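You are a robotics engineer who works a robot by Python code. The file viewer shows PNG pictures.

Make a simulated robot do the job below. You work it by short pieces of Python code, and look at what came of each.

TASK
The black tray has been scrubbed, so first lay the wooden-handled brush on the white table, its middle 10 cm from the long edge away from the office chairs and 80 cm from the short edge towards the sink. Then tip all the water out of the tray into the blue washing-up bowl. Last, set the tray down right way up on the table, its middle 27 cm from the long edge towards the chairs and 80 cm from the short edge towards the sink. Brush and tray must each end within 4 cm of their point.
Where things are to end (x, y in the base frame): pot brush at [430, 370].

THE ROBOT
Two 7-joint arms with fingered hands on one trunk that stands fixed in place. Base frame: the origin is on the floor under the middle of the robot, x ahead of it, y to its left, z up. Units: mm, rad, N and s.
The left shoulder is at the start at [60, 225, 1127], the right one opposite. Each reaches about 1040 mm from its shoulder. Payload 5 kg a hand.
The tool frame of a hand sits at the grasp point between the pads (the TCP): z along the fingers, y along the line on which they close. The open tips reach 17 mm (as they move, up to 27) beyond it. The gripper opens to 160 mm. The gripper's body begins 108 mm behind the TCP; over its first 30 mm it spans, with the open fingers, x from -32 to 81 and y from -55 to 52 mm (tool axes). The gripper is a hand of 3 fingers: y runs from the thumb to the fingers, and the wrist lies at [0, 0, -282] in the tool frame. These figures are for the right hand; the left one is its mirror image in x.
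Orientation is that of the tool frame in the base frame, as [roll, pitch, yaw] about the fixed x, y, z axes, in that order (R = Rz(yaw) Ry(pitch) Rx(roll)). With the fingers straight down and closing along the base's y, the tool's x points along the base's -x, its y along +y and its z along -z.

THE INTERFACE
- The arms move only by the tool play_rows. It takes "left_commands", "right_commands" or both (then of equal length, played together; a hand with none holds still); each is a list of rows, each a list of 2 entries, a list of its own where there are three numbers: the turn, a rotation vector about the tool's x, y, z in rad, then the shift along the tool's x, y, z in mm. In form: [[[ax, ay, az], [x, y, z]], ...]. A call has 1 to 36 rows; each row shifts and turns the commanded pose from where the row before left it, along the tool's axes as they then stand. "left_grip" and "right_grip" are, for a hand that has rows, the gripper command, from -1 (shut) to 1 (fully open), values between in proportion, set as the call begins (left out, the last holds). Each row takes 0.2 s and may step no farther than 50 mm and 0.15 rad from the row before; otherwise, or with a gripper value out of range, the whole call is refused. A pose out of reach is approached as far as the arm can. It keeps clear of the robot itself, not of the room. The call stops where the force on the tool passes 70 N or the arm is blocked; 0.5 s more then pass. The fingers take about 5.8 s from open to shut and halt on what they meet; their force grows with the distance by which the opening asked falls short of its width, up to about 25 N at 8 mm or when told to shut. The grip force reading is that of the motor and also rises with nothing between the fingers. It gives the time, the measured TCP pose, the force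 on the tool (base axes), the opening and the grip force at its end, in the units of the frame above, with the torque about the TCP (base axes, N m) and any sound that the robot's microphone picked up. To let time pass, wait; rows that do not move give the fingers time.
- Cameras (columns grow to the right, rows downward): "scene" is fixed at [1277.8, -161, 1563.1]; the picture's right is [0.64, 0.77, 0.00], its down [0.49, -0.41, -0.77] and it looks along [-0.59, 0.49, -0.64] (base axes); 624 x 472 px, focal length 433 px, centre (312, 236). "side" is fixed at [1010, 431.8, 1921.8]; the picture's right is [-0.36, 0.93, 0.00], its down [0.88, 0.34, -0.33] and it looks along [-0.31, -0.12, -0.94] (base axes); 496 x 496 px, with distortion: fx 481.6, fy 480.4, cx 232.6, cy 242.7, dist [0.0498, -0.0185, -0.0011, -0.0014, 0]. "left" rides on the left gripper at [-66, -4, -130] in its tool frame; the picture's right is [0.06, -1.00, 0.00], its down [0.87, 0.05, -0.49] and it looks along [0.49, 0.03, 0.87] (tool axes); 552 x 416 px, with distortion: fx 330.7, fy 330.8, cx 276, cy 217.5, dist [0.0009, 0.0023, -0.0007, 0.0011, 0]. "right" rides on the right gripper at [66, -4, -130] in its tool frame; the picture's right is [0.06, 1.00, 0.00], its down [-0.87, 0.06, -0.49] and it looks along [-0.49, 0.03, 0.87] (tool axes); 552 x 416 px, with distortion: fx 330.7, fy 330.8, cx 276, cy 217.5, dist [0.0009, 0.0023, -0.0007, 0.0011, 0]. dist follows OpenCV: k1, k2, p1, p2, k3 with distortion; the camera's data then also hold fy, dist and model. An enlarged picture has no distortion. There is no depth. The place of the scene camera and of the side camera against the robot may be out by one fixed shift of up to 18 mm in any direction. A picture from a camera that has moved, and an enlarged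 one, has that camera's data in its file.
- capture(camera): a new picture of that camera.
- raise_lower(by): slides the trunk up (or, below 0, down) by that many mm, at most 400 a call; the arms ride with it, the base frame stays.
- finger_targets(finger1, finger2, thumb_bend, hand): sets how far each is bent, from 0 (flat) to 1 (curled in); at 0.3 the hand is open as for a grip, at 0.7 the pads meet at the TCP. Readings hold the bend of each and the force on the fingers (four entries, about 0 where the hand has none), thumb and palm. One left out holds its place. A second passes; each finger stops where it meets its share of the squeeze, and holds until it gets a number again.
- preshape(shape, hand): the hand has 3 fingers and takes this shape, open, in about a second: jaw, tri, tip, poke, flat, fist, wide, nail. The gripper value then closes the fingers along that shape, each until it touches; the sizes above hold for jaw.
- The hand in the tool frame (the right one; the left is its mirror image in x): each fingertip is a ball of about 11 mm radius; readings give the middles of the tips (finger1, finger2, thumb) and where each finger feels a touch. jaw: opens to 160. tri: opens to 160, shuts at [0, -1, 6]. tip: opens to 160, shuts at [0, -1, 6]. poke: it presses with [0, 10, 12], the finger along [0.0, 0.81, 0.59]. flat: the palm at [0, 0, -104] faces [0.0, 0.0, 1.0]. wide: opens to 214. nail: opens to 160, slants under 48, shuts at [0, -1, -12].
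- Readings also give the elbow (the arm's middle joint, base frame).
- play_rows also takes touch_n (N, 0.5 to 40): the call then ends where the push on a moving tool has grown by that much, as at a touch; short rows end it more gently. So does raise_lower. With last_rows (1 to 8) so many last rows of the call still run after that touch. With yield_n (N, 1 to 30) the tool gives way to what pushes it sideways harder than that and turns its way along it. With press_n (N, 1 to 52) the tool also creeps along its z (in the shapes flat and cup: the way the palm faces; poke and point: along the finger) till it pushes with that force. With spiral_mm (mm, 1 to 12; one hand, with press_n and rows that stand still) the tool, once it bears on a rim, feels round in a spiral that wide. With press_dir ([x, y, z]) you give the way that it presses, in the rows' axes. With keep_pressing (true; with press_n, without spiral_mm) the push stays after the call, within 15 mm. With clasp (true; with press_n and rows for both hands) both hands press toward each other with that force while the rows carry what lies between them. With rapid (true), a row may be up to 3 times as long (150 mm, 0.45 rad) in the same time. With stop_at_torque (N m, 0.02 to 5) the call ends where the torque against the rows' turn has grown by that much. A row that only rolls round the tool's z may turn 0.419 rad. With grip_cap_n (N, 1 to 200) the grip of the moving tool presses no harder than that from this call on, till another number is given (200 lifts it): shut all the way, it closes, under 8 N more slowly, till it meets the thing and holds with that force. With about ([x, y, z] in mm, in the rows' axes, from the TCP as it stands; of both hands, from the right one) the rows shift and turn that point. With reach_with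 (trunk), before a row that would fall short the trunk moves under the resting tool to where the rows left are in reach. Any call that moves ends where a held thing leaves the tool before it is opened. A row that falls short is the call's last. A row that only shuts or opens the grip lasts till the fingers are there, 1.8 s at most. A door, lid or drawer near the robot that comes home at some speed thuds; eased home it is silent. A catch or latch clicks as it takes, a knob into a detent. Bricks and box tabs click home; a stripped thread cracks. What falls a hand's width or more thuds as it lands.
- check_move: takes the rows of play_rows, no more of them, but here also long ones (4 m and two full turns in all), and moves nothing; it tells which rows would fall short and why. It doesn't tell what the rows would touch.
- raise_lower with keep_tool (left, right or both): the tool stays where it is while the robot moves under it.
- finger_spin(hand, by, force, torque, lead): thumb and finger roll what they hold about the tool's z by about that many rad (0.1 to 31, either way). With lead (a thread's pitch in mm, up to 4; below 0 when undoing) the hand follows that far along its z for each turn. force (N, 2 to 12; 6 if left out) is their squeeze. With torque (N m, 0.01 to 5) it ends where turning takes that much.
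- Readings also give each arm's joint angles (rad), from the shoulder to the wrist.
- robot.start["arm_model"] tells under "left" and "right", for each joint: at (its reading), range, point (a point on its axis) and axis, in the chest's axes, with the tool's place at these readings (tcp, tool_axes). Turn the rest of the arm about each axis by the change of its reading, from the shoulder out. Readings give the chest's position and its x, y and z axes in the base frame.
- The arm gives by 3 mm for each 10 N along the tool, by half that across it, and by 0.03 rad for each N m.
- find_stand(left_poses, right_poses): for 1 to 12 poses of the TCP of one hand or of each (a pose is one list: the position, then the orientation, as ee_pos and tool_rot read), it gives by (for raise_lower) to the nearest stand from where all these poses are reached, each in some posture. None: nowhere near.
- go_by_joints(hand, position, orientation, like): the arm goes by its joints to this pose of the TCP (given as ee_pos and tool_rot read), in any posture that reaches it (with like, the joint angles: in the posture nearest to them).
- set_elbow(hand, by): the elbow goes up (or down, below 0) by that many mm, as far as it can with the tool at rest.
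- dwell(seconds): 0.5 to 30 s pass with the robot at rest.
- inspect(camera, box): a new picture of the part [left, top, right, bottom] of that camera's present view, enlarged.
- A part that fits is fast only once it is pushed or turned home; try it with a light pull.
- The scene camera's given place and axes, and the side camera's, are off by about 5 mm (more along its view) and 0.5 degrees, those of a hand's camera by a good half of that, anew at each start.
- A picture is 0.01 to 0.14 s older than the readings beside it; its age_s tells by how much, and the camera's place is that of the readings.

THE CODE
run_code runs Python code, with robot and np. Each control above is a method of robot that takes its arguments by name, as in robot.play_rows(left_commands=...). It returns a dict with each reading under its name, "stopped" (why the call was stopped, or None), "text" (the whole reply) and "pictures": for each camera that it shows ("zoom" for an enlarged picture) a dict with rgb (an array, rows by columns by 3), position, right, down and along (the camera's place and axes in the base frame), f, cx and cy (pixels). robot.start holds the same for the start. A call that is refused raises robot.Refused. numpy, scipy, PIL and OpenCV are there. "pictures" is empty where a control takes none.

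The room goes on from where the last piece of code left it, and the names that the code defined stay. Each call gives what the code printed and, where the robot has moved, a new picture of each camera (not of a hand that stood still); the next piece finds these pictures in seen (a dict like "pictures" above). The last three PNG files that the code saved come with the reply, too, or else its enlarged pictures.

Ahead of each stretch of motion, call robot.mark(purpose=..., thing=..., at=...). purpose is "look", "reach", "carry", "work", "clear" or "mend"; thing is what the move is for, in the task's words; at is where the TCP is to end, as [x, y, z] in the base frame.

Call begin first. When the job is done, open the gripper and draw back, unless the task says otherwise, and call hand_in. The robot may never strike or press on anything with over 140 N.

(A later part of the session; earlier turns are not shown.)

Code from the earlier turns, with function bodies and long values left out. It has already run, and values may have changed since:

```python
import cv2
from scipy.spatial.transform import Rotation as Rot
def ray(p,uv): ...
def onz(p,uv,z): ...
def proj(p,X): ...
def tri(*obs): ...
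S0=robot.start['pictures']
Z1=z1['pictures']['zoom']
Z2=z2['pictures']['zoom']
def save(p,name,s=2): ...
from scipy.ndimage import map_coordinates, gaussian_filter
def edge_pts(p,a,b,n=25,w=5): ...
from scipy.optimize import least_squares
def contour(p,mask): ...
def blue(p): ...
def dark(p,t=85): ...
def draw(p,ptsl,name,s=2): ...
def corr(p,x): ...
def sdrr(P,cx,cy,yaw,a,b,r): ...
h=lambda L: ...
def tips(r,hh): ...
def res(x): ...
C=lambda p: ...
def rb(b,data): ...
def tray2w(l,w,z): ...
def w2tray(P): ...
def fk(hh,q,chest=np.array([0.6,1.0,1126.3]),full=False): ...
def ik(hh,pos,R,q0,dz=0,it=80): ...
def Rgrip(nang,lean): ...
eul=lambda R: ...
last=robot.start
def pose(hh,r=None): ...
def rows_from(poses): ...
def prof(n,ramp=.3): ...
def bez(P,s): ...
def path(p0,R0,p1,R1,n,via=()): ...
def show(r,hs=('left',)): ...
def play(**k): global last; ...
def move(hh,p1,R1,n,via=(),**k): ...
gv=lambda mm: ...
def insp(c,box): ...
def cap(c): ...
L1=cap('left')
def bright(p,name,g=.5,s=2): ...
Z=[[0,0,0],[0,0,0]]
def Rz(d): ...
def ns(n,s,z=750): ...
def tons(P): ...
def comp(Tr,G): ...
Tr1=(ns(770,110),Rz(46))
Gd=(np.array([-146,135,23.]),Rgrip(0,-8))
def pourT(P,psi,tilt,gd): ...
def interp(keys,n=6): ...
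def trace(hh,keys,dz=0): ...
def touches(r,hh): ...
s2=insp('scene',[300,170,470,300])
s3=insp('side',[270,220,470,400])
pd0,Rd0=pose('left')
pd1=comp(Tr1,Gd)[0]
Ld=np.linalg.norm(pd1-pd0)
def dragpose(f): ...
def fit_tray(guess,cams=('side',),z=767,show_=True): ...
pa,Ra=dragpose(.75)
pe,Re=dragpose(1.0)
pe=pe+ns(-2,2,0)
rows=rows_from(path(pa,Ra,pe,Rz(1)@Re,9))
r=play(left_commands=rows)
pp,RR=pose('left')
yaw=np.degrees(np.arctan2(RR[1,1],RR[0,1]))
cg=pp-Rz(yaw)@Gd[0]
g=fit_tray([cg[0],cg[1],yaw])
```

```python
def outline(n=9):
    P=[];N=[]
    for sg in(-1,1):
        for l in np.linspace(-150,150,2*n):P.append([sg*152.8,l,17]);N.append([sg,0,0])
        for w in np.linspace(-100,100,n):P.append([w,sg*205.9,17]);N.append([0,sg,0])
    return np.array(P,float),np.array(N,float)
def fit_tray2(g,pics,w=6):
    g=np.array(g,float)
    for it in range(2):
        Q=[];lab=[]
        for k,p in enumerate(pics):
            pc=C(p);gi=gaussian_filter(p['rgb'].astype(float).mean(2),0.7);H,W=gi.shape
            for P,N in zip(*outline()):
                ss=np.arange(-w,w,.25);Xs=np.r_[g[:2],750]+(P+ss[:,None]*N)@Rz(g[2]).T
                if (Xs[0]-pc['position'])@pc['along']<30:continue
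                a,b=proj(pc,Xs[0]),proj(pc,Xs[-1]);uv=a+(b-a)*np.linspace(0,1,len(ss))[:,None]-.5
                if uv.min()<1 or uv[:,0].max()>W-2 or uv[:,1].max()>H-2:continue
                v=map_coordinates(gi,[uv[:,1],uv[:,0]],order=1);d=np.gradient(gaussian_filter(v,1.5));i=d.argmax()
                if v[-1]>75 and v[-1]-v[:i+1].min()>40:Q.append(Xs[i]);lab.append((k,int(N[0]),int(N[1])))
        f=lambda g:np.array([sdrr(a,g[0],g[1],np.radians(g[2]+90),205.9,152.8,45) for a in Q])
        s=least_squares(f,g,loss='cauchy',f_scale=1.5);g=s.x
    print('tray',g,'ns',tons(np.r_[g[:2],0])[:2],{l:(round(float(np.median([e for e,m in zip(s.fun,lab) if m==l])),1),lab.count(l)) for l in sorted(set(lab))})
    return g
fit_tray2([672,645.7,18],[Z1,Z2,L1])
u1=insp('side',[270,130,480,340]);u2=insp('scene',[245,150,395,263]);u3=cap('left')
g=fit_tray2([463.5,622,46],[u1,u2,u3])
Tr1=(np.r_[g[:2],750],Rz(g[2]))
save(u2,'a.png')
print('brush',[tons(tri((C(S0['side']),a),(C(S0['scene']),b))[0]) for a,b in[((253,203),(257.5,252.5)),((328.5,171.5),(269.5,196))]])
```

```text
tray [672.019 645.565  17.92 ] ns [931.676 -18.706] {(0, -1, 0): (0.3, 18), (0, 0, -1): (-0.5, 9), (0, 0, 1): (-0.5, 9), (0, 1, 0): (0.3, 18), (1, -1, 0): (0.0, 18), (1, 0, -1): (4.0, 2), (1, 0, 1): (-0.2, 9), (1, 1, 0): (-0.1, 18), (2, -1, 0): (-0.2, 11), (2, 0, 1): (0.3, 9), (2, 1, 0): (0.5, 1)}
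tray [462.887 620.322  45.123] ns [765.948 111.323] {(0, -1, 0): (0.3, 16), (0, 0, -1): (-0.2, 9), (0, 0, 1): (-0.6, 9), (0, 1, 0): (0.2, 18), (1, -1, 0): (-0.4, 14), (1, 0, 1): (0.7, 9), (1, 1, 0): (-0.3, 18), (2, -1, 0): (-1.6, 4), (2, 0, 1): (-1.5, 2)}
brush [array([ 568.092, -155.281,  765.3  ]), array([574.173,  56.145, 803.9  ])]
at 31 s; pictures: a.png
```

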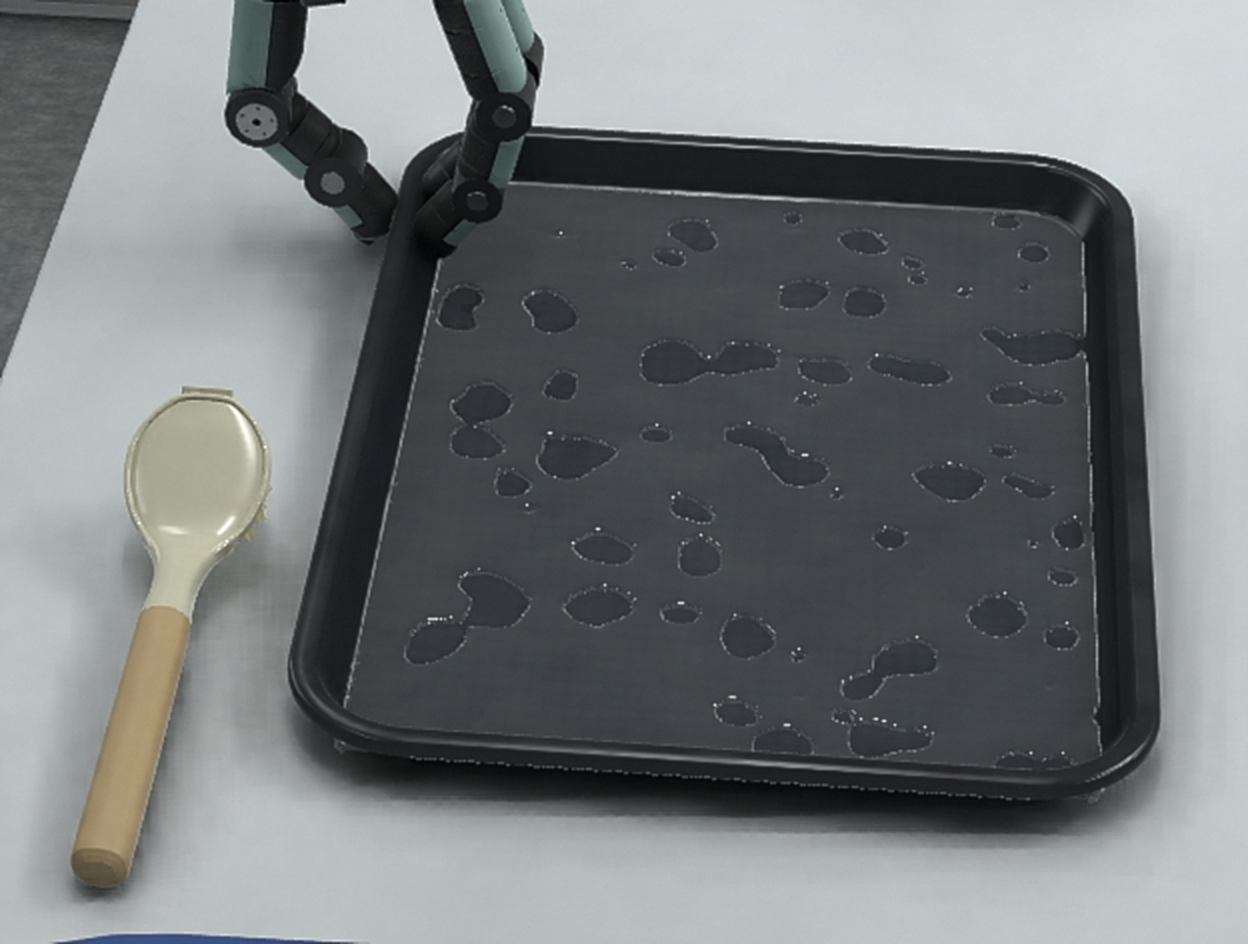

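```python
GL=(np.array([147,10,20.3]),Rgrip(0,2));GR=(np.array([-145.8,-10,21.3]),Rgrip(0,-12.5))
def dist(hh,P,dz=0):
    sh=np.array([60.5,226 if hh=='left' else -224,1126.5+dz]);return round(float(np.linalg.norm(P[0]-282*P[1][:,2]-sh)))
PP=[788,162]
keysT=[Tr1,(ns(755,95,830),Rz(47)),(ns(720,-70,925),Rz(58)),pourT(PP+[952],68,0,225),pourT(PP+[948],68,15,222),pourT(PP+[945],64,30,215),pourT(PP+[942],58,50,208),pourT(PP+[940],52,70,205)]
for t in keysT:
    print(t[0].round(0),[(dist('left',comp(t,GL),dz),dist('right',comp(t,GR),dz)) for dz in(-50,0,70)])
KL=[comp(t,GL) for t in keysT];KR=[comp(t,GR) for t in keysT]
trace('left',KL);trace('right',KR)
print(robot.check_move(left_commands=rows_from(interp([pose('left')]+KL,4)),right_commands=rows_from(interp([pose('right')]+KR,4)))['text'])
```

```text
[463. 620. 750.] [(721, 740), (724, 744), (735, 754)]
[467. 601. 830.] [(711, 722), (709, 720), (712, 724)]
[559. 460. 925.] [(699, 657), (690, 648), (684, 641)]
[665. 356. 930.] [(728, 677), (719, 667), (712, 661)]
[665. 354. 985.] [(748, 662), (734, 652), (720, 645)]
[ 681.  347. 1034.] [(770, 628), (752, 620), (733, 615)]
[ 696.  318. 1086.] [(760, 564), (741, 561), (719, 565)]
[ 698.  274. 1121.] [(727, 518), (709, 523), (689, 539)]
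left [265. 611. 775.] [ 0.94  0.44 -0.21  2.23 -0.48  0.04  0.14] 0.0 d 404.0 wrist [ 236.  582. 1054.] elb [ 174.  504. 1395.]
left [560. 732. 770.] [ 0.77  1.04 -0.04  0.82 -0.59  1.27 -0.26] 0.0 d 724.0 wrist [ 566.  738. 1052.] elb [ 322.  525. 1197.]
left [560. 715. 850.] [ 0.72  0.88 -0.06  0.94 -0.6   1.33 -0.22] 0.0 d 709.0 wrist [ 566.  723. 1132.] elb [ 311.  512. 1262.]
left [628. 590. 945.] [ 0.45  0.75 -0.11  1.07 -0.63  1.41  0.16] 0.0 d 690.0 wrist [ 633.  598. 1227.] elb [ 330.  444. 1332.]
left [711. 496. 950.] [ 0.28  0.9  -0.14  0.86 -0.65  1.54  0.42] 0.0 d 719.0 wrist [ 714.  505. 1232.] elb [ 384.  393. 1300.]
left [ 714.  486. 1035.] [ 0.08  0.91 -0.3   0.72 -0.9   1.8   0.41] 0.0 d 734.0 wrist [ 743.  426. 1308.] elb [ 399.  335. 1316.]
left [ 741.  456. 1115.] [-0.09  1.02 -0.46  0.48 -1.13  2.03  0.26] 0.001 d 752.0 wrist [ 767.  325. 1363.] elb [ 421.  274. 1301.]
left [ 761.  385. 1202.] [-0.37  1.   -0.58  0.64 -1.33  1.91  0.42] 0.0 d 741.0 wrist [ 751.  175. 1389.] elb [ 399.  189. 1343.]
left [ 756.  290. 1257.] [-0.66  0.99 -0.68  0.94 -1.54  1.8   0.7 ] 0.001 d 709.0 wrist [ 701.   34. 1362.] elb [ 353.  106. 1377.]
right [ 587.   14. 1163.] [-0.5   0.66  0.1   1.24 -0.89  1.75 -1.44] 0.0 d 660.0 wrist [ 587.   14. 1445.] elb [ 300. -197. 1450.]
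right [367. 510. 771.] [-1.16  1.72  0.03  0.61 -0.61  1.11  0.24] 0.001 d 744.0 wrist [ 324.  466. 1046.] elb [ 216.  147. 1159.]
right [375. 488. 851.] [-1.14  1.5   0.04  0.85 -0.61  1.09  0.21] 0.0 d 720.0 wrist [ 333.  443. 1126.] elb [ 226.  125. 1243.]
right [490. 331. 946.] [-0.85  1.09  0.1   1.31 -0.64  0.98 -0.13] 0.0 d 648.0 wrist [ 457.  279. 1221.] elb [ 306.   -9. 1364.]
right [619. 217. 951.] [-0.55  1.07  0.16  1.2  -0.68  1.09 -0.62] 0.0 d 667.0 wrist [ 597.  161. 1226.] elb [ 374.  -90. 1343.]
right [621. 214. 976.] [-0.35  1.02  0.33  1.28 -0.52  0.98 -0.73] 0.0 d 652.0 wrist [ 622.   92. 1230.] elb [ 395. -158. 1342.]
right [626. 217. 990.] [-0.14  0.99  0.5   1.44 -0.34  0.7  -0.74] 0.0 d 620.0 wrist [ 619.   33. 1204.] elb [ 409. -224. 1330.]
right [630. 220. 997.] [ 0.18  1.1   0.79  1.69 -0.18  0.22 -0.79] 0.0 d 561.0 wrist [ 584.  -22. 1133.] elb [ 429. -314. 1263.]
right [ 632.  221. 1000.] [ 0.46  1.44  1.07  1.83 -0.26 -0.13 -0.9 ] 0.0 d 523.0 wrist [ 544.  -43. 1042.] elb [ 434. -375. 1107.]
every row is in reach
left fingertips at the last pose, as now bent (base frame): [[780.0, 295.0, 1255.0], [755.0, 304.0, 1269.0], [753.0, 291.0, 1239.0]]
right fingertips at the last pose, as now bent (base frame): [[660.0, 233.0, 1088.0], [685.0, 223.0, 1076.0], [595.0, 226.0, 918.0]]
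at 31 s; pictures: scene, side
```

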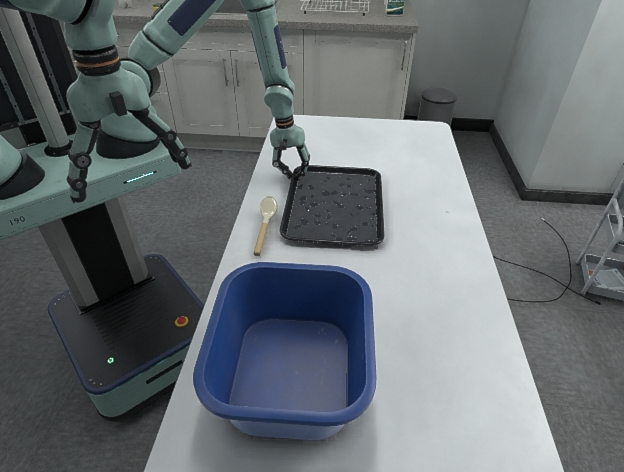

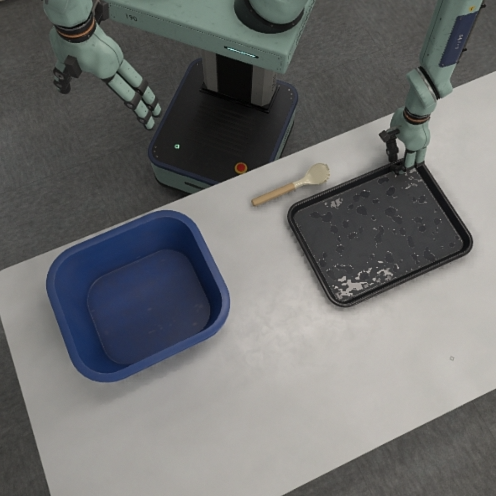

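```python
hl=comp(Tr1,GL);hr=comp(Tr1,GR)
pl,Rl=pose('left');pr,Rr=pose('right')
PL=path(pl,Rl,hl[0]+[0,0,28],hl[1],18,via=[pl+[-5,-5,110],hl[0]+[-20,-10,110]]);PL+=[PL[-1]]*6
PR=path(pr,Rr,hr[0]+[0,0,30],hr[1],24,via=[(440,330,1100),hr[0]+[0,0,220]])
rl,rr=rows_from(PL),rows_from(PR)
c=robot.check_move(left_commands=rl,right_commands=rr)['text'];print(c)
print([tons(p).round(0) for p,_ in PR[-10:]])
if c.startswith('every'):
    robot.mark(purpose='clear',thing='black tray',at=pl.round(0).tolist())
    r=play(left_commands=[Z],left_grip=gv(30))
    robot.mark(purpose='reach',thing='black tray',at=hl[0].round(0).tolist())
    r=play(left_commands=rl,right_commands=rr,right_grip=gv(30));show(r,('left','right'))
    print(PL[-1][0],PR[-1][0])
```

```text
right hand would fall short: row 19, 20, 21, 22, 23 (row 19: the arm would meet the other arm; short by 37.0 mm and 0.035 rad; another posture of the arm reaches the last pose; with reach_with the robot looks for a place from which the rows are in reach)
left fingertips at the last pose, as now bent (base frame): [[579.0, 729.0, 789.0], [558.0, 751.0, 790.0], [548.0, 720.0, 792.0]]
right fingertips at the last pose, as now bent (base frame): [[420.0, 584.0, 817.0], [441.0, 563.0, 817.0], [305.0, 447.0, 779.0]]
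[array([ 581.,    5., 1004.]), array([592.,  32., 978.]), array([602.,  56., 948.]), array([609.,  75., 916.]), array([615.,  89., 883.]), array([618.,  96., 853.]), array([620., 100., 829.]), array([620., 101., 812.]), array([620., 101., 803.]), array([620., 101., 801.])]
at 31 s; pictures: scene, side
```

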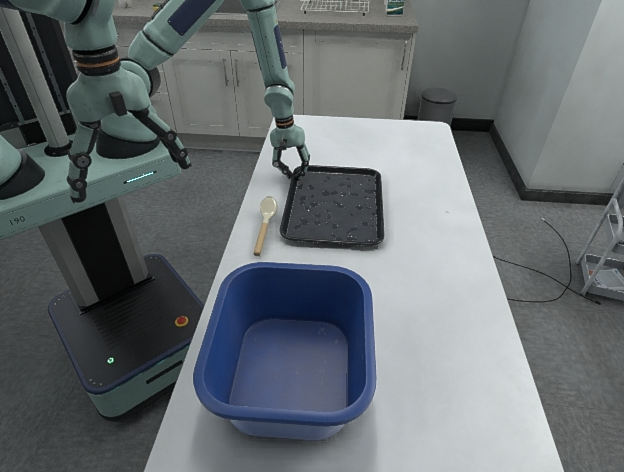

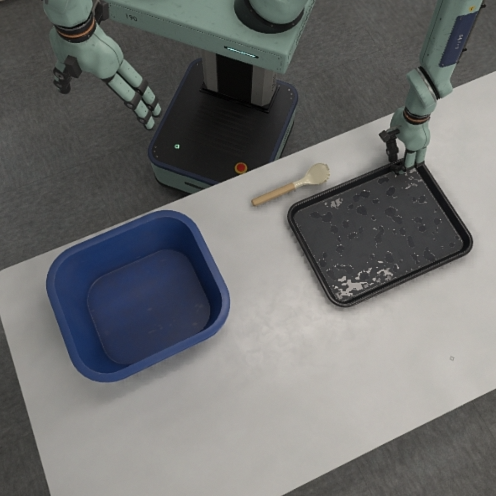

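```python
ok=None
for hL,hR in[(150,130),(190,130),(230,130),(230,110)]:
    PL=path(pl,Rl,hl[0]+[0,0,30],hl[1],24,via=[pl+[-5,-5,110],hl[0]+[0,0,hL]])
    PR=path(pr,Rr,hr[0]+[0,0,28],hr[1],24,via=[(490,300,900),hr[0]+[5,5,hR]])
    rl,rr=rows_from(PL),rows_from(PR)
    dn=lambda P:rows_from([P,(P[0]-[0,0,28],P[1])])
    c=robot.check_move(left_commands=rl+dn(PL[-1]),right_commands=rr+dn(PR[-1]))['text'];print(hL,hR,c.split('\n')[0])
    if c.startswith('every'):ok=1;break
print([tons(p).round(0) for p,_ in PR[-12:]]);print([tons(p).round(0) for p,_ in PL[-12:]])
# margin of the held configuration
for dzr in(10,20,30,40):
    print(dzr,robot.check_move(left_commands=rl+dn(PL[-1])+[Z],right_commands=rr+dn(PR[-1])+rows_from([hr,(hr[0]+[0,0,dzr],hr[1])]))['text'].split('\n')[0][:120])
```

```text
150 130 every row is in reach
[array([ 548., -124.,  958.]), array([560., -93., 942.]), array([571., -62., 926.]), array([583., -30., 911.]), array([593.,   2., 895.]), array([603.,  33., 879.]), array([612.,  61., 862.]), array([617.,  82., 843.]), array([620.,  95., 825.]), array([621., 100., 810.]), array([620., 101., 801.]), array([620., 101., 799.])]
[array([782., 176., 875.]), array([803., 167., 875.]), array([823., 159., 873.]), array([844., 150., 870.]), array([863., 142., 864.]), array([882., 135., 854.]), array([896., 128., 842.]), array([906., 124., 829.]), array([911., 122., 816.]), array([913., 122., 807.]), array([913., 122., 802.]), array([913., 122., 800.])]
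10 every row is in reach
20 every row is in reach
30 every row is in reach
40 every row is in reach
at 31 s; pictures: scene, side
```

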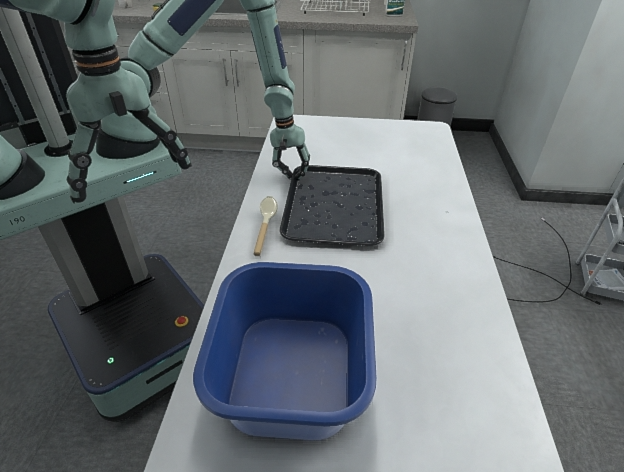

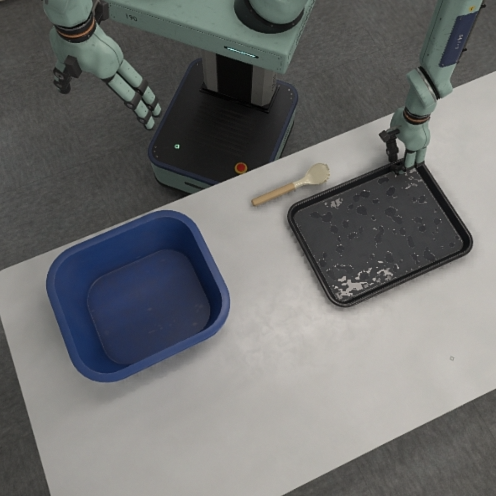

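```python
robot.mark(purpose='clear',thing='black tray',at=pl.round(0).tolist())
r=play(left_commands=[Z],left_grip=gv(30))
robot.mark(purpose='reach',thing='black tray',at=hl[0].round(0).tolist())
r=play(left_commands=rl,right_commands=rr,right_grip=gv(30));show(r,('left','right'))
print(PL[-1][0],PR[-1][0])
u1=insp('side',[270,130,480,340]);u2=insp('scene',[245,150,395,263]);u3=cap('left');u4=cap('right')
g=fit_tray2(g,[u1,u2,u3,u4])
```

```text
t 37.7 stopped None chest [0.6, 1.3, 1125.9]
left {'ee_pos': [559.3, 731.1, 796.2], 'tool_rot': [-3.103, 0.002, 2.363], 'force': [0.7, 0.4, -0.1], 'wrist_torque': [0.02, 0.0, -0.01], 'finger_gap': 31.3, 'grip_force': 0.1, 'shape': 'jaw', 'bend': [0.63, 0.62, 0.62], 'finger forces': [0.1, 0.0, 0.0, 0.0, 0.0, 0.0], 'fingertips': [[-15.7, 24.5, 6.6], [15.4, 26.1, 6.2], [0.2, -27.1, 5.2]], 'joint angles': [0.771, 1.005, -0.021, 0.819, -0.623, 1.319, -0.265], 'elbow': [317.5, 524.6, 1213.3]}
right {'ee_pos': [367.9, 509.1, 801.4], 'tool_rot': [2.925, -0.003, 2.356], 'force': [0.5, -0.3, 1.0], 'wrist_torque': [-0.01, -0.01, -0.03], 'finger_gap': 30.8, 'grip_force': 0.0, 'shape': 'jaw', 'bend': [0.63, 0.63, 0.62], 'finger forces': [0.1, 0.0, 0.0, 0.0, 0.0, 0.0], 'fingertips': [[15.7, 24.7, 6.6], [-15.1, 24.5, 6.5], [-0.2, -27.5, 4.8]], 'joint angles': [-1.166, 1.665, 0.024, 0.635, -0.602, 1.147, 0.22], 'elbow': [214.4, 143.7, 1179.7]}
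{"left joints allow a turn about the tool's z of": [2.793, -2.094], "right joints allow a turn about the tool's z of": [2.793, -3.316]}
[559.522 731.546 800.3  ] [367.1   509.948 799.3  ]
tray [462.821 620.427  45.175] ns [765.975 111.445] {(0, -1, 0): (0.3, 15), (0, 0, -1): (-0.2, 9), (0, 0, 1): (-0.7, 4), (0, 1, 0): (0.2, 12), (1, -1, 0): (-0.5, 18), (1, 0, 1): (0.5, 9), (1, 1, 0): (-0.3, 18), (2, 0, 1): (-2.0, 3), (2, 1, 0): (-3.0, 13), (3, -1, 0): (-1.1, 12)}
at 38 s; pictures: scene, right, left, side, 088_zoom.png, 089_zoom.png
```

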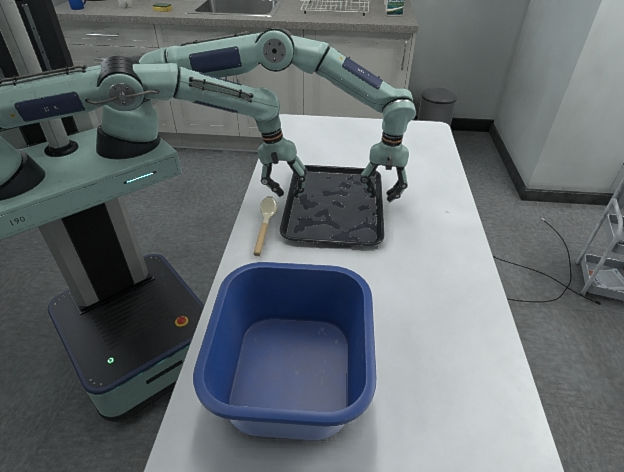

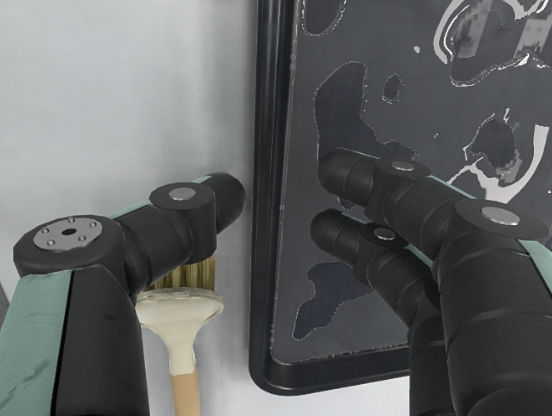

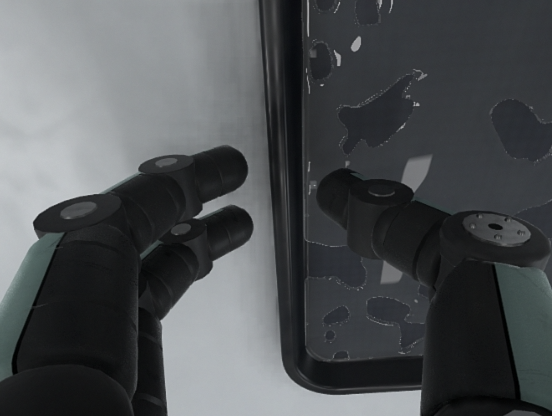

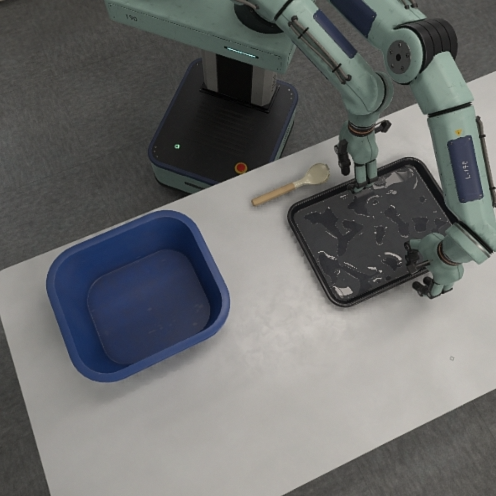

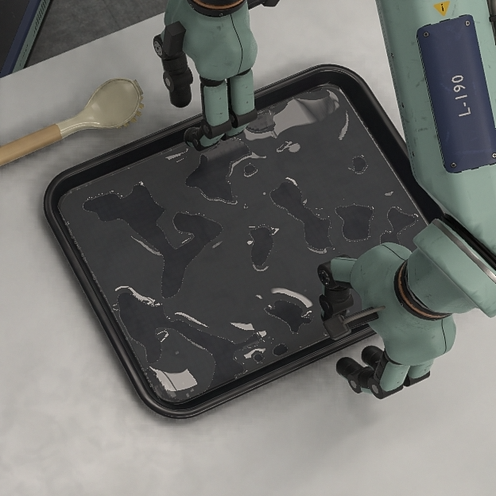

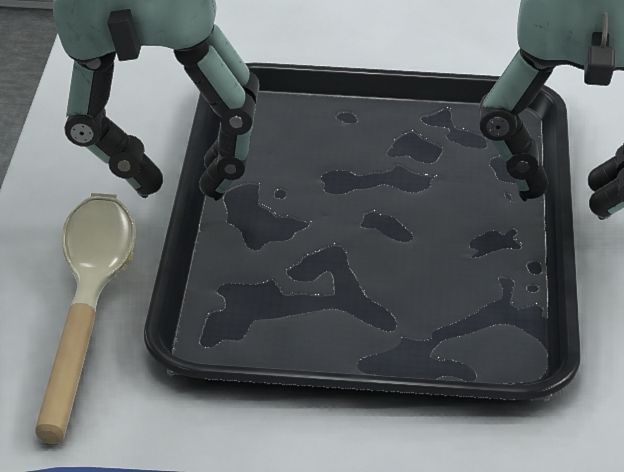

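```python
Tr1=(np.r_[g[:2],750],Rz(g[2]))
GL=(np.array([145.7,10,20.3]),Rgrip(0,2));GR=(np.array([-145.2,-10,21.3]),Rgrip(0,-12.5))
hl=comp(Tr1,GL);hr=comp(Tr1,GR)
inT=lambda P,T=None:((T or Tr1)[1].T@(np.array(P)-(T or Tr1)[0])).round(1)
rl=rows_from(path(*pose('left'),hl[0]+[0,0,1.5],hl[1],6));rr=rows_from(path(*pose('right'),hr[0]+[0,0,3],hr[1],6))
r=play(left_commands=rl,right_commands=rr,left_grip=gv(24),right_grip=gv(24));show(r,('left','right'))
for hh in('left','right'):print(hh,inT(pose(hh)[0]),[inT(t) for t in tips(r,hh)],[None if t is None else inT(t) for t in touches(r,hh)])
```

```text
t 39.3 stopped None chest [0.6, 1.3, 1125.9]
left {'ee_pos': [559.5, 732.1, 774.7], 'tool_rot': [-3.102, -0.007, 2.354], 'force': [-0.3, 0.3, -0.1], 'wrist_torque': [-0.02, 0.0, 0.0], 'finger_gap': 24.5, 'grip_force': 0.0, 'shape': 'jaw', 'bend': [0.64, 0.64, 0.63], 'finger forces': [0.0, 0.1, 0.1, 0.0, 0.1, 0.0], 'fingertips': [[-15.6, 21.9, 7.7], [14.4, 21.5, 5.6], [-0.5, -23.8, 5.7]], 'joint angles': [0.775, 1.044, -0.024, 0.805, -0.621, 1.293, -0.26], 'elbow': [320.3, 523.5, 1197.7]}
right {'ee_pos': [366.5, 513.1, 773.2], 'tool_rot': [2.923, -0.001, 2.366], 'force': [0.1, -0.4, 2.8], 'wrist_torque': [-0.05, 0.04, -0.01], 'finger_gap': 22.5, 'grip_force': 0.1, 'shape': 'jaw', 'bend': [0.64, 0.64, 0.64], 'finger forces': [0.0, 0.0, 0.0, 0.1, 2.8, 0.0], 'fingertips': [[15.1, 22.3, 6.8], [-14.6, 22.1, 7.0], [0.2, -24.2, 5.2]], 'touch': [None, None, [-1.3, -26.5, 18.7]], 'joint angles': [-1.162, 1.721, 0.024, 0.595, -0.599, 1.129, 0.216], 'elbow': [215.5, 145.1, 1155.2]}
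{"left joints allow a turn about the tool's z of": [2.793, -2.967], "right joints allow a turn about the tool's z of": [2.793, -3.316]}
left [147.4  10.2  24.7] [array([168.9,  -5.5,  16. ]), array([168.7,  24.5,  18.4]), array([123.3,   9.8,  19.9])] []
right [-144.    -7.3   23.2] [array([-120.9,    7.9,   21.4]), array([-120.8,  -21.8,   21.1]), array([-166.5,   -7.3,   12.9])] [None, None, array([-165.8,   -8.8,   -0.8])]
at 39 s; pictures: scene, right, left, side
```

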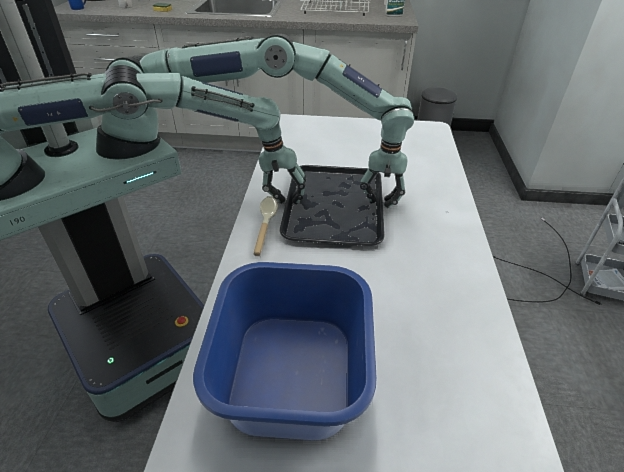

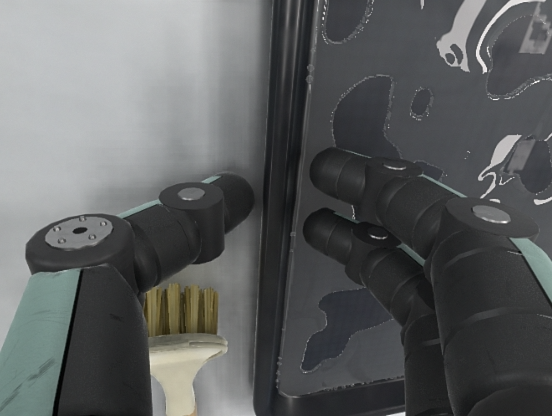

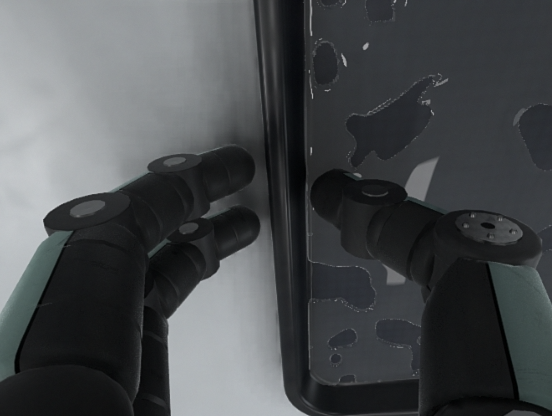

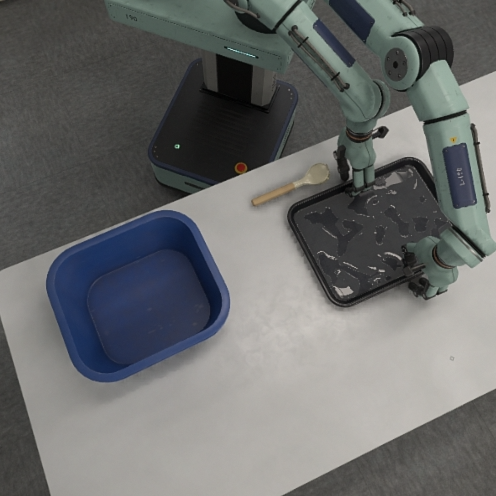

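```python
def wrow(hh,d):return [[0,0,0],(pose(hh)[1].T@np.array(d,float)).tolist()]
dl=Tr1[1]@[-0.8,0,-3.7];dr=Tr1[1]@[-0.5,-1,-0.7]
r=play(left_commands=[wrow('left',dl),Z,Z,Z,Z,Z,Z,Z],right_commands=[Z,wrow('right',dr),Z,Z,Z,Z,Z,Z],left_grip=-1,right_grip=-1,grip_cap_n=20);show(r,('left','right'))
for hh in('left','right'):print(hh,inT(pose(hh)[0]),[inT(t) for t in tips(r,hh)],[None if t is None else inT(t) for t in touches(r,hh)])
r_grip=r
gl0=insp('left',[180,120,380,270]);gr0=insp('right',[180,120,380,270]);gs0=insp('scene',[245,150,415,278])
```

```text
t 40.9 stopped None chest [0.6, 1.3, 1125.9]
left {'ee_pos': [558.0, 731.4, 770.5], 'tool_rot': [-3.096, -0.007, 2.355], 'force': [1.0, 1.7, 2.1], 'mean force': [0.58, 0.87, 2.33], 'wrist_torque': [-0.09, 0.15, -0.06], 'finger_gap': 9.7, 'grip_force': 20.3, 'shape': 'jaw', 'bend': [0.68, 0.68, 0.67], 'finger forces': [9.3, 9.7, 0.1, 0.0, 18.3, 0.0], 'fingertips': [[-15.1, 14.7, 5.3], [15.6, 13.9, 6.5], [-0.2, -16.0, 4.1]], 'touch': [[-14.4, 6.5, 4.1], [14.8, 6.8, 3.9], [-0.8, -10.1, 10.5]], 'joint angles': [0.777, 1.052, -0.026, 0.796, -0.621, 1.297, -0.264], 'elbow': [323.3, 524.8, 1194.6]}
right {'ee_pos': [367.1, 510.3, 773.2], 'tool_rot': [2.924, -0.001, 2.363], 'force': [-0.5, -1.2, 0.1], 'mean force': [0.19, -0.04, 0.08], 'wrist_torque': [0.02, -0.03, -0.03], 'finger_gap': 8.7, 'grip_force': 20.7, 'shape': 'jaw', 'bend': [0.69, 0.69, 0.67], 'finger forces': [8.4, 7.6, 0.0, 0.0, 18.1, 0.0], 'fingertips': [[14.6, 13.0, 5.7], [-15.3, 13.4, 6.0], [0.3, -15.5, 4.0]], 'touch': [[15.0, 5.0, 8.2], [-15.3, 4.9, 7.3], [-0.3, -7.7, 5.9]], 'joint angles': [-1.162, 1.717, 0.024, 0.606, -0.599, 1.122, 0.223], 'elbow': [215.7, 147.5, 1157.8]}
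{"left joints allow a turn about the tool's z of": [2.793, -2.793], "right joints allow a turn about the tool's z of": [2.793, -3.316]}
left [145.8  10.7  20.5] [array([160.2,  -4.4,  14.4]), array([159.5,  26.3,  13.5]), array([129.6,  10.6,  17.1])] [array([152.1,  -3.7,  16. ]), array([152.5,  25.5,  16.4]), array([135.2,  10. ,  10.5])]
right [-145.6   -9.7   23.2] [array([-131.7,    4.9,   20.5]), array([-131.2,  -25. ,   20.2]), array([-159.9,   -9.5,   15.9])] [array([-139. ,    5.3,   16.3]), array([-139.2,  -25. ,   17.1]), array([-151.8,  -10.1,   15.8])]
at 41 s; pictures: scene, right, left, side, 096_zoom.png, 097_zoom.png, 098_zoom.png
```

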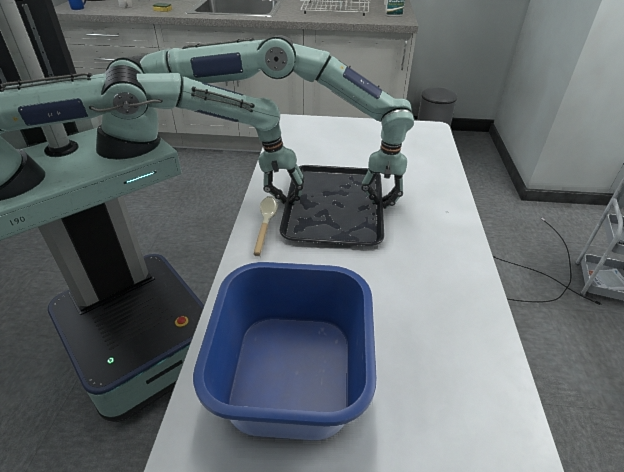

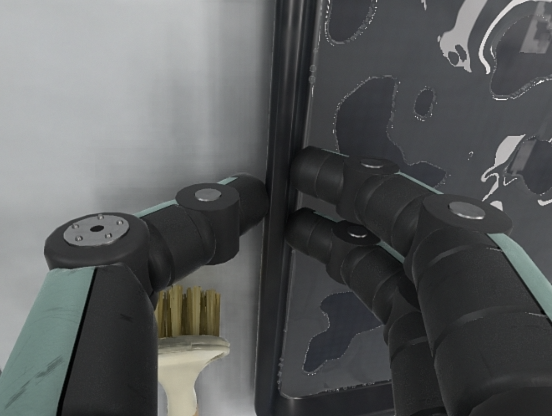

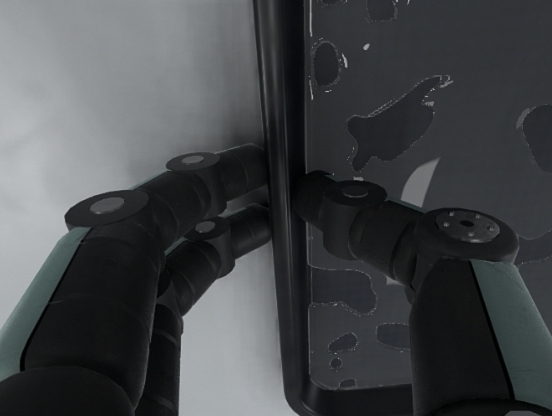

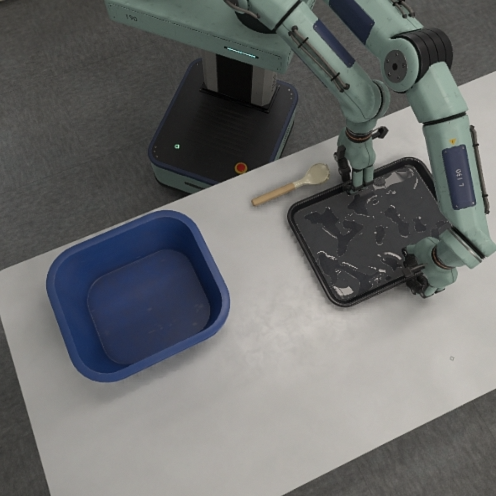

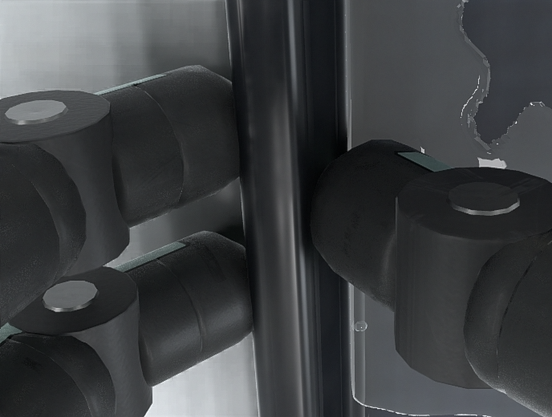

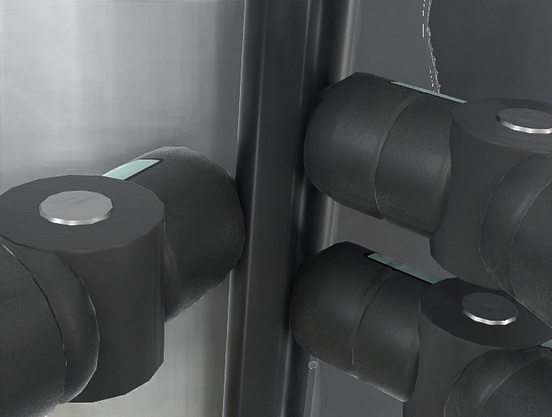

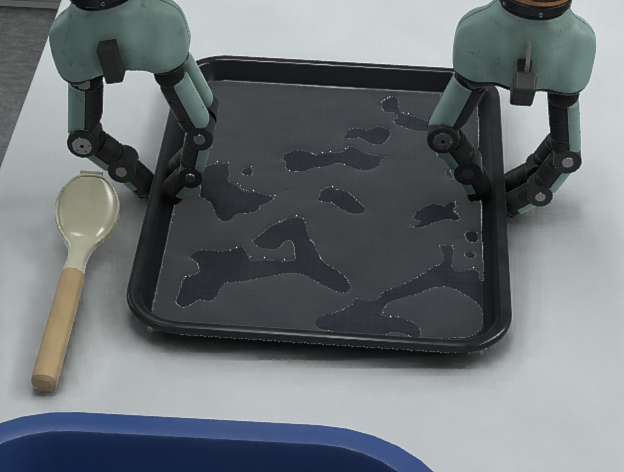

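```python
def rel(T,P):return T[1].T@(P[0]-T[0]),T[1].T@P[1]
GL=rel(Tr1,pose('left'));GR=rel(Tr1,pose('right'))
def both(Ts):return dict(left_commands=rows_from([comp(t,GL) for t in Ts]),right_commands=rows_from([comp(t,GR) for t in Ts]))
def status():
    for hh,G in(('left',GL),('right',GR)):
        p,R=rel(Tcur,pose(hh));print(hh,'err',(p-G[0]).round(1),np.degrees(Rot.from_matrix(R@G[1].T).as_rotvec()).round(2))
Ts=path(*Tr1,Tr1[0]+[0,0,20],Tr1[1],7);Ts+=[Ts[-1]]*3
robot.mark(purpose='carry',thing='black tray',at=[711,496,950])
r=play(**both(Ts));Tcur=Ts[-1];show(r,('left','right'));status()
gl1=insp('left',[180,120,380,270]);gr1=insp('right',[180,120,380,270]);gs1=insp('scene',[245,150,415,278])
```

```text
t 43.0 stopped None chest [0.8, 1.5, 1125.9]
left {'ee_pos': [558.0, 730.8, 788.9], 'tool_rot': [-3.097, -0.007, 2.353], 'force': [2.8, 3.2, -1.6], 'mean force': [2.61, 3.29, -1.97], 'wrist_torque': [-0.09, 0.1, -0.05], 'finger_gap': 9.6, 'grip_force': 19.5, 'shape': 'jaw', 'bend': [0.68, 0.68, 0.67], 'finger forces': [10.3, 10.9, 0.0, 0.0, 17.2, 0.0], 'fingertips': [[-15.1, 14.7, 5.3], [15.6, 13.9, 6.5], [-0.1, -14.7, 3.8]], 'touch': [[-15.1, 6.1, 4.6], [14.7, 6.5, 4.1], [-1.4, -9.9, 9.6]], 'joint angles': [0.766, 1.016, -0.03, 0.822, -0.623, 1.309, -0.265], 'elbow': [320.0, 525.5, 1209.7]}
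right {'ee_pos': [366.5, 511.1, 792.5], 'tool_rot': [2.928, -0.002, 2.365], 'force': [-3.0, -3.3, -2.5], 'mean force': [-2.23, -3.46, -2.31], 'wrist_torque': [0.0, 0.02, -0.04], 'finger_gap': 8.7, 'grip_force': 20.3, 'shape': 'jaw', 'bend': [0.69, 0.69, 0.67], 'finger forces': [7.6, 7.0, 0.0, 0.0, 20.1, 0.0], 'fingertips': [[14.6, 13.0, 5.7], [-14.7, 11.6, 6.1], [0.6, -17.5, 3.8]], 'touch': [[15.4, 5.0, 7.2], [-15.2, 4.2, 8.1], [-0.5, -8.4, 6.1]], 'joint angles': [-1.166, 1.684, 0.023, 0.621, -0.599, 1.145, 0.211], 'elbow': [217.0, 143.8, 1172.2]}
{"left joints allow a turn about the tool's z of": [2.793, -2.443], "right joints allow a turn about the tool's z of": [2.967, -3.316]}
left err [-0.4 -0.4 -1.6] [-0.   -0.06 -0.11]
right err [ 0.1  1.  -0.7] [0.06 0.23 0.11]
at 44 s; pictures: scene, right, left, side, 101_zoom.png, 102_zoom.png, 103_zoom.png
```

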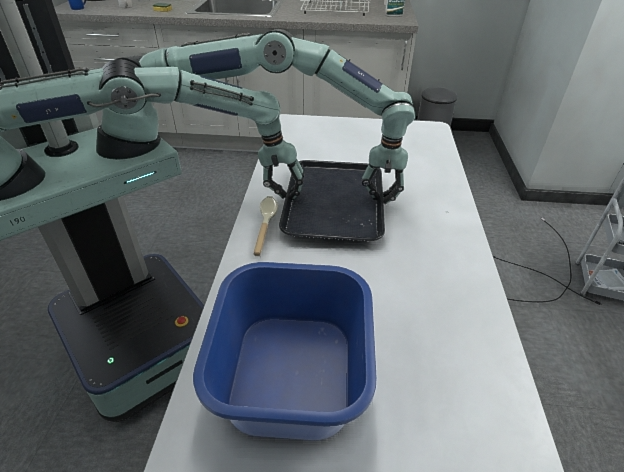

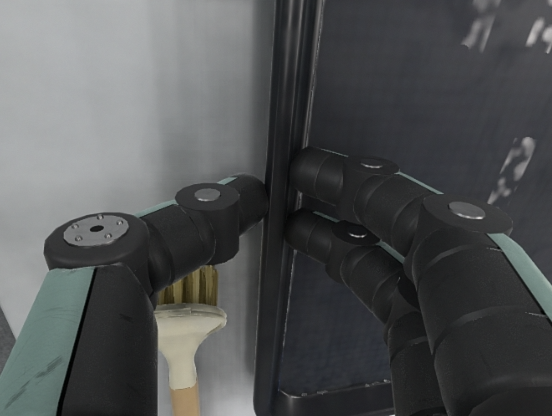

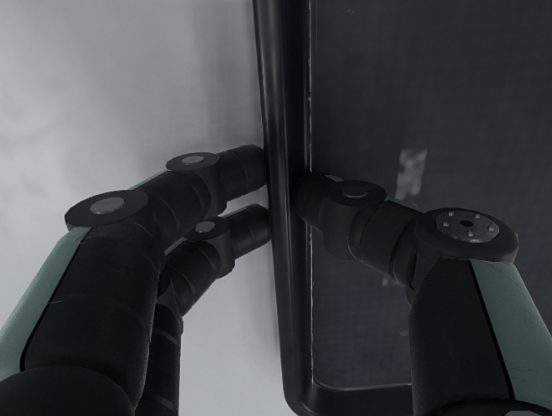

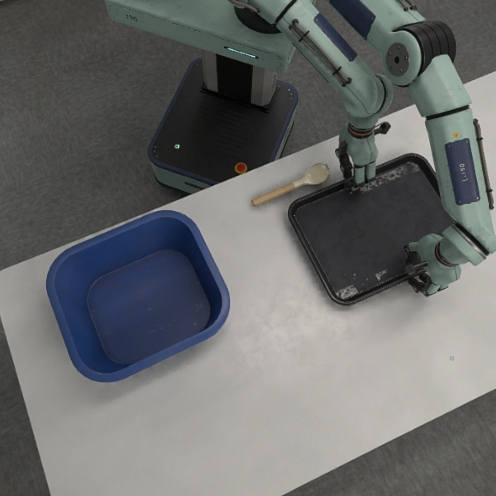

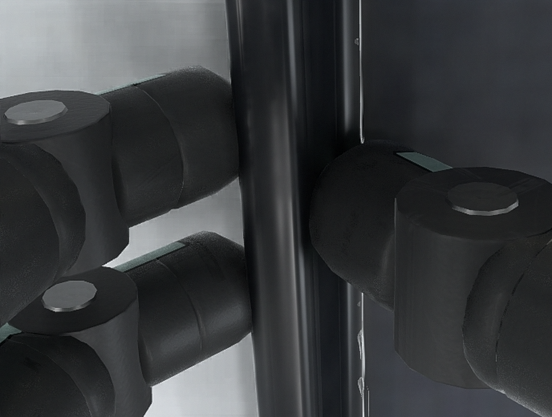

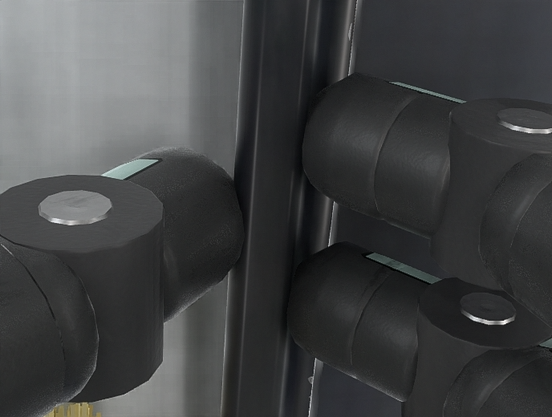

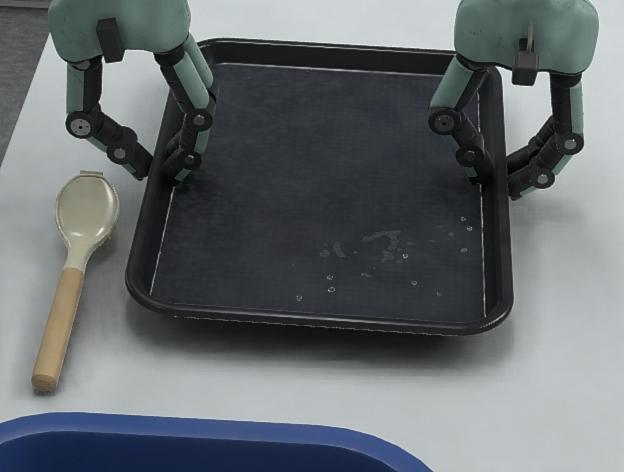

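```python
r=robot.dwell(seconds=1.0);last=r;show(r,('left','right'))
gs2=insp('scene',[245,150,415,278]);gs3=insp('side',[270,130,480,340])
bright(gs2,'a.png',.7);bright(gs3,'b.png',.7)
```

```text
t 46.9 stopped None chest [0.8, 1.5, 1125.9]
left {'ee_pos': [557.9, 730.8, 788.9], 'tool_rot': [-3.097, -0.009, 2.353], 'force': [2.8, 3.7, -1.1], 'mean force': [2.84, 3.35, -1.74], 'wrist_torque': [-0.09, 0.06, -0.04], 'finger_gap': 9.6, 'grip_force': 20.2, 'shape': 'jaw', 'bend': [0.68, 0.68, 0.67], 'finger forces': [10.2, 10.7, 0.0, 0.0, 17.4, 0.1], 'fingertips': [[-15.1, 14.7, 5.3], [15.6, 13.9, 6.5], [-0.1, -14.7, 3.8]], 'touch': [[-14.8, 7.7, 3.9], [15.0, 6.6, 3.9], [-1.3, -9.0, 8.7]], 'joint angles': [0.766, 1.016, -0.03, 0.822, -0.623, 1.311, -0.265], 'elbow': [320.0, 525.5, 1209.7]}
right {'ee_pos': [366.5, 511.1, 792.4], 'tool_rot': [2.928, -0.002, 2.365], 'force': [-2.5, -2.8, -3.2], 'mean force': [-2.7, -3.42, -2.7], 'wrist_torque': [0.0, 0.02, -0.05], 'finger_gap': 8.7, 'grip_force': 20.4, 'shape': 'jaw', 'bend': [0.69, 0.69, 0.67], 'finger forces': [7.6, 7.0, 0.0, 0.1, 20.1, 0.1], 'fingertips': [[14.6, 13.0, 5.7], [-14.7, 11.6, 6.1], [0.6, -17.5, 3.8]], 'touch': [[15.0, 5.6, 8.1], [-15.3, 3.9, 7.8], [-0.1, -8.2, 5.3]], 'joint angles': [-1.166, 1.684, 0.023, 0.621, -0.599, 1.145, 0.211], 'elbow': [217.0, 143.8, 1172.2]}
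at 47 s; pictures: scene, side, a.png, b.png
```

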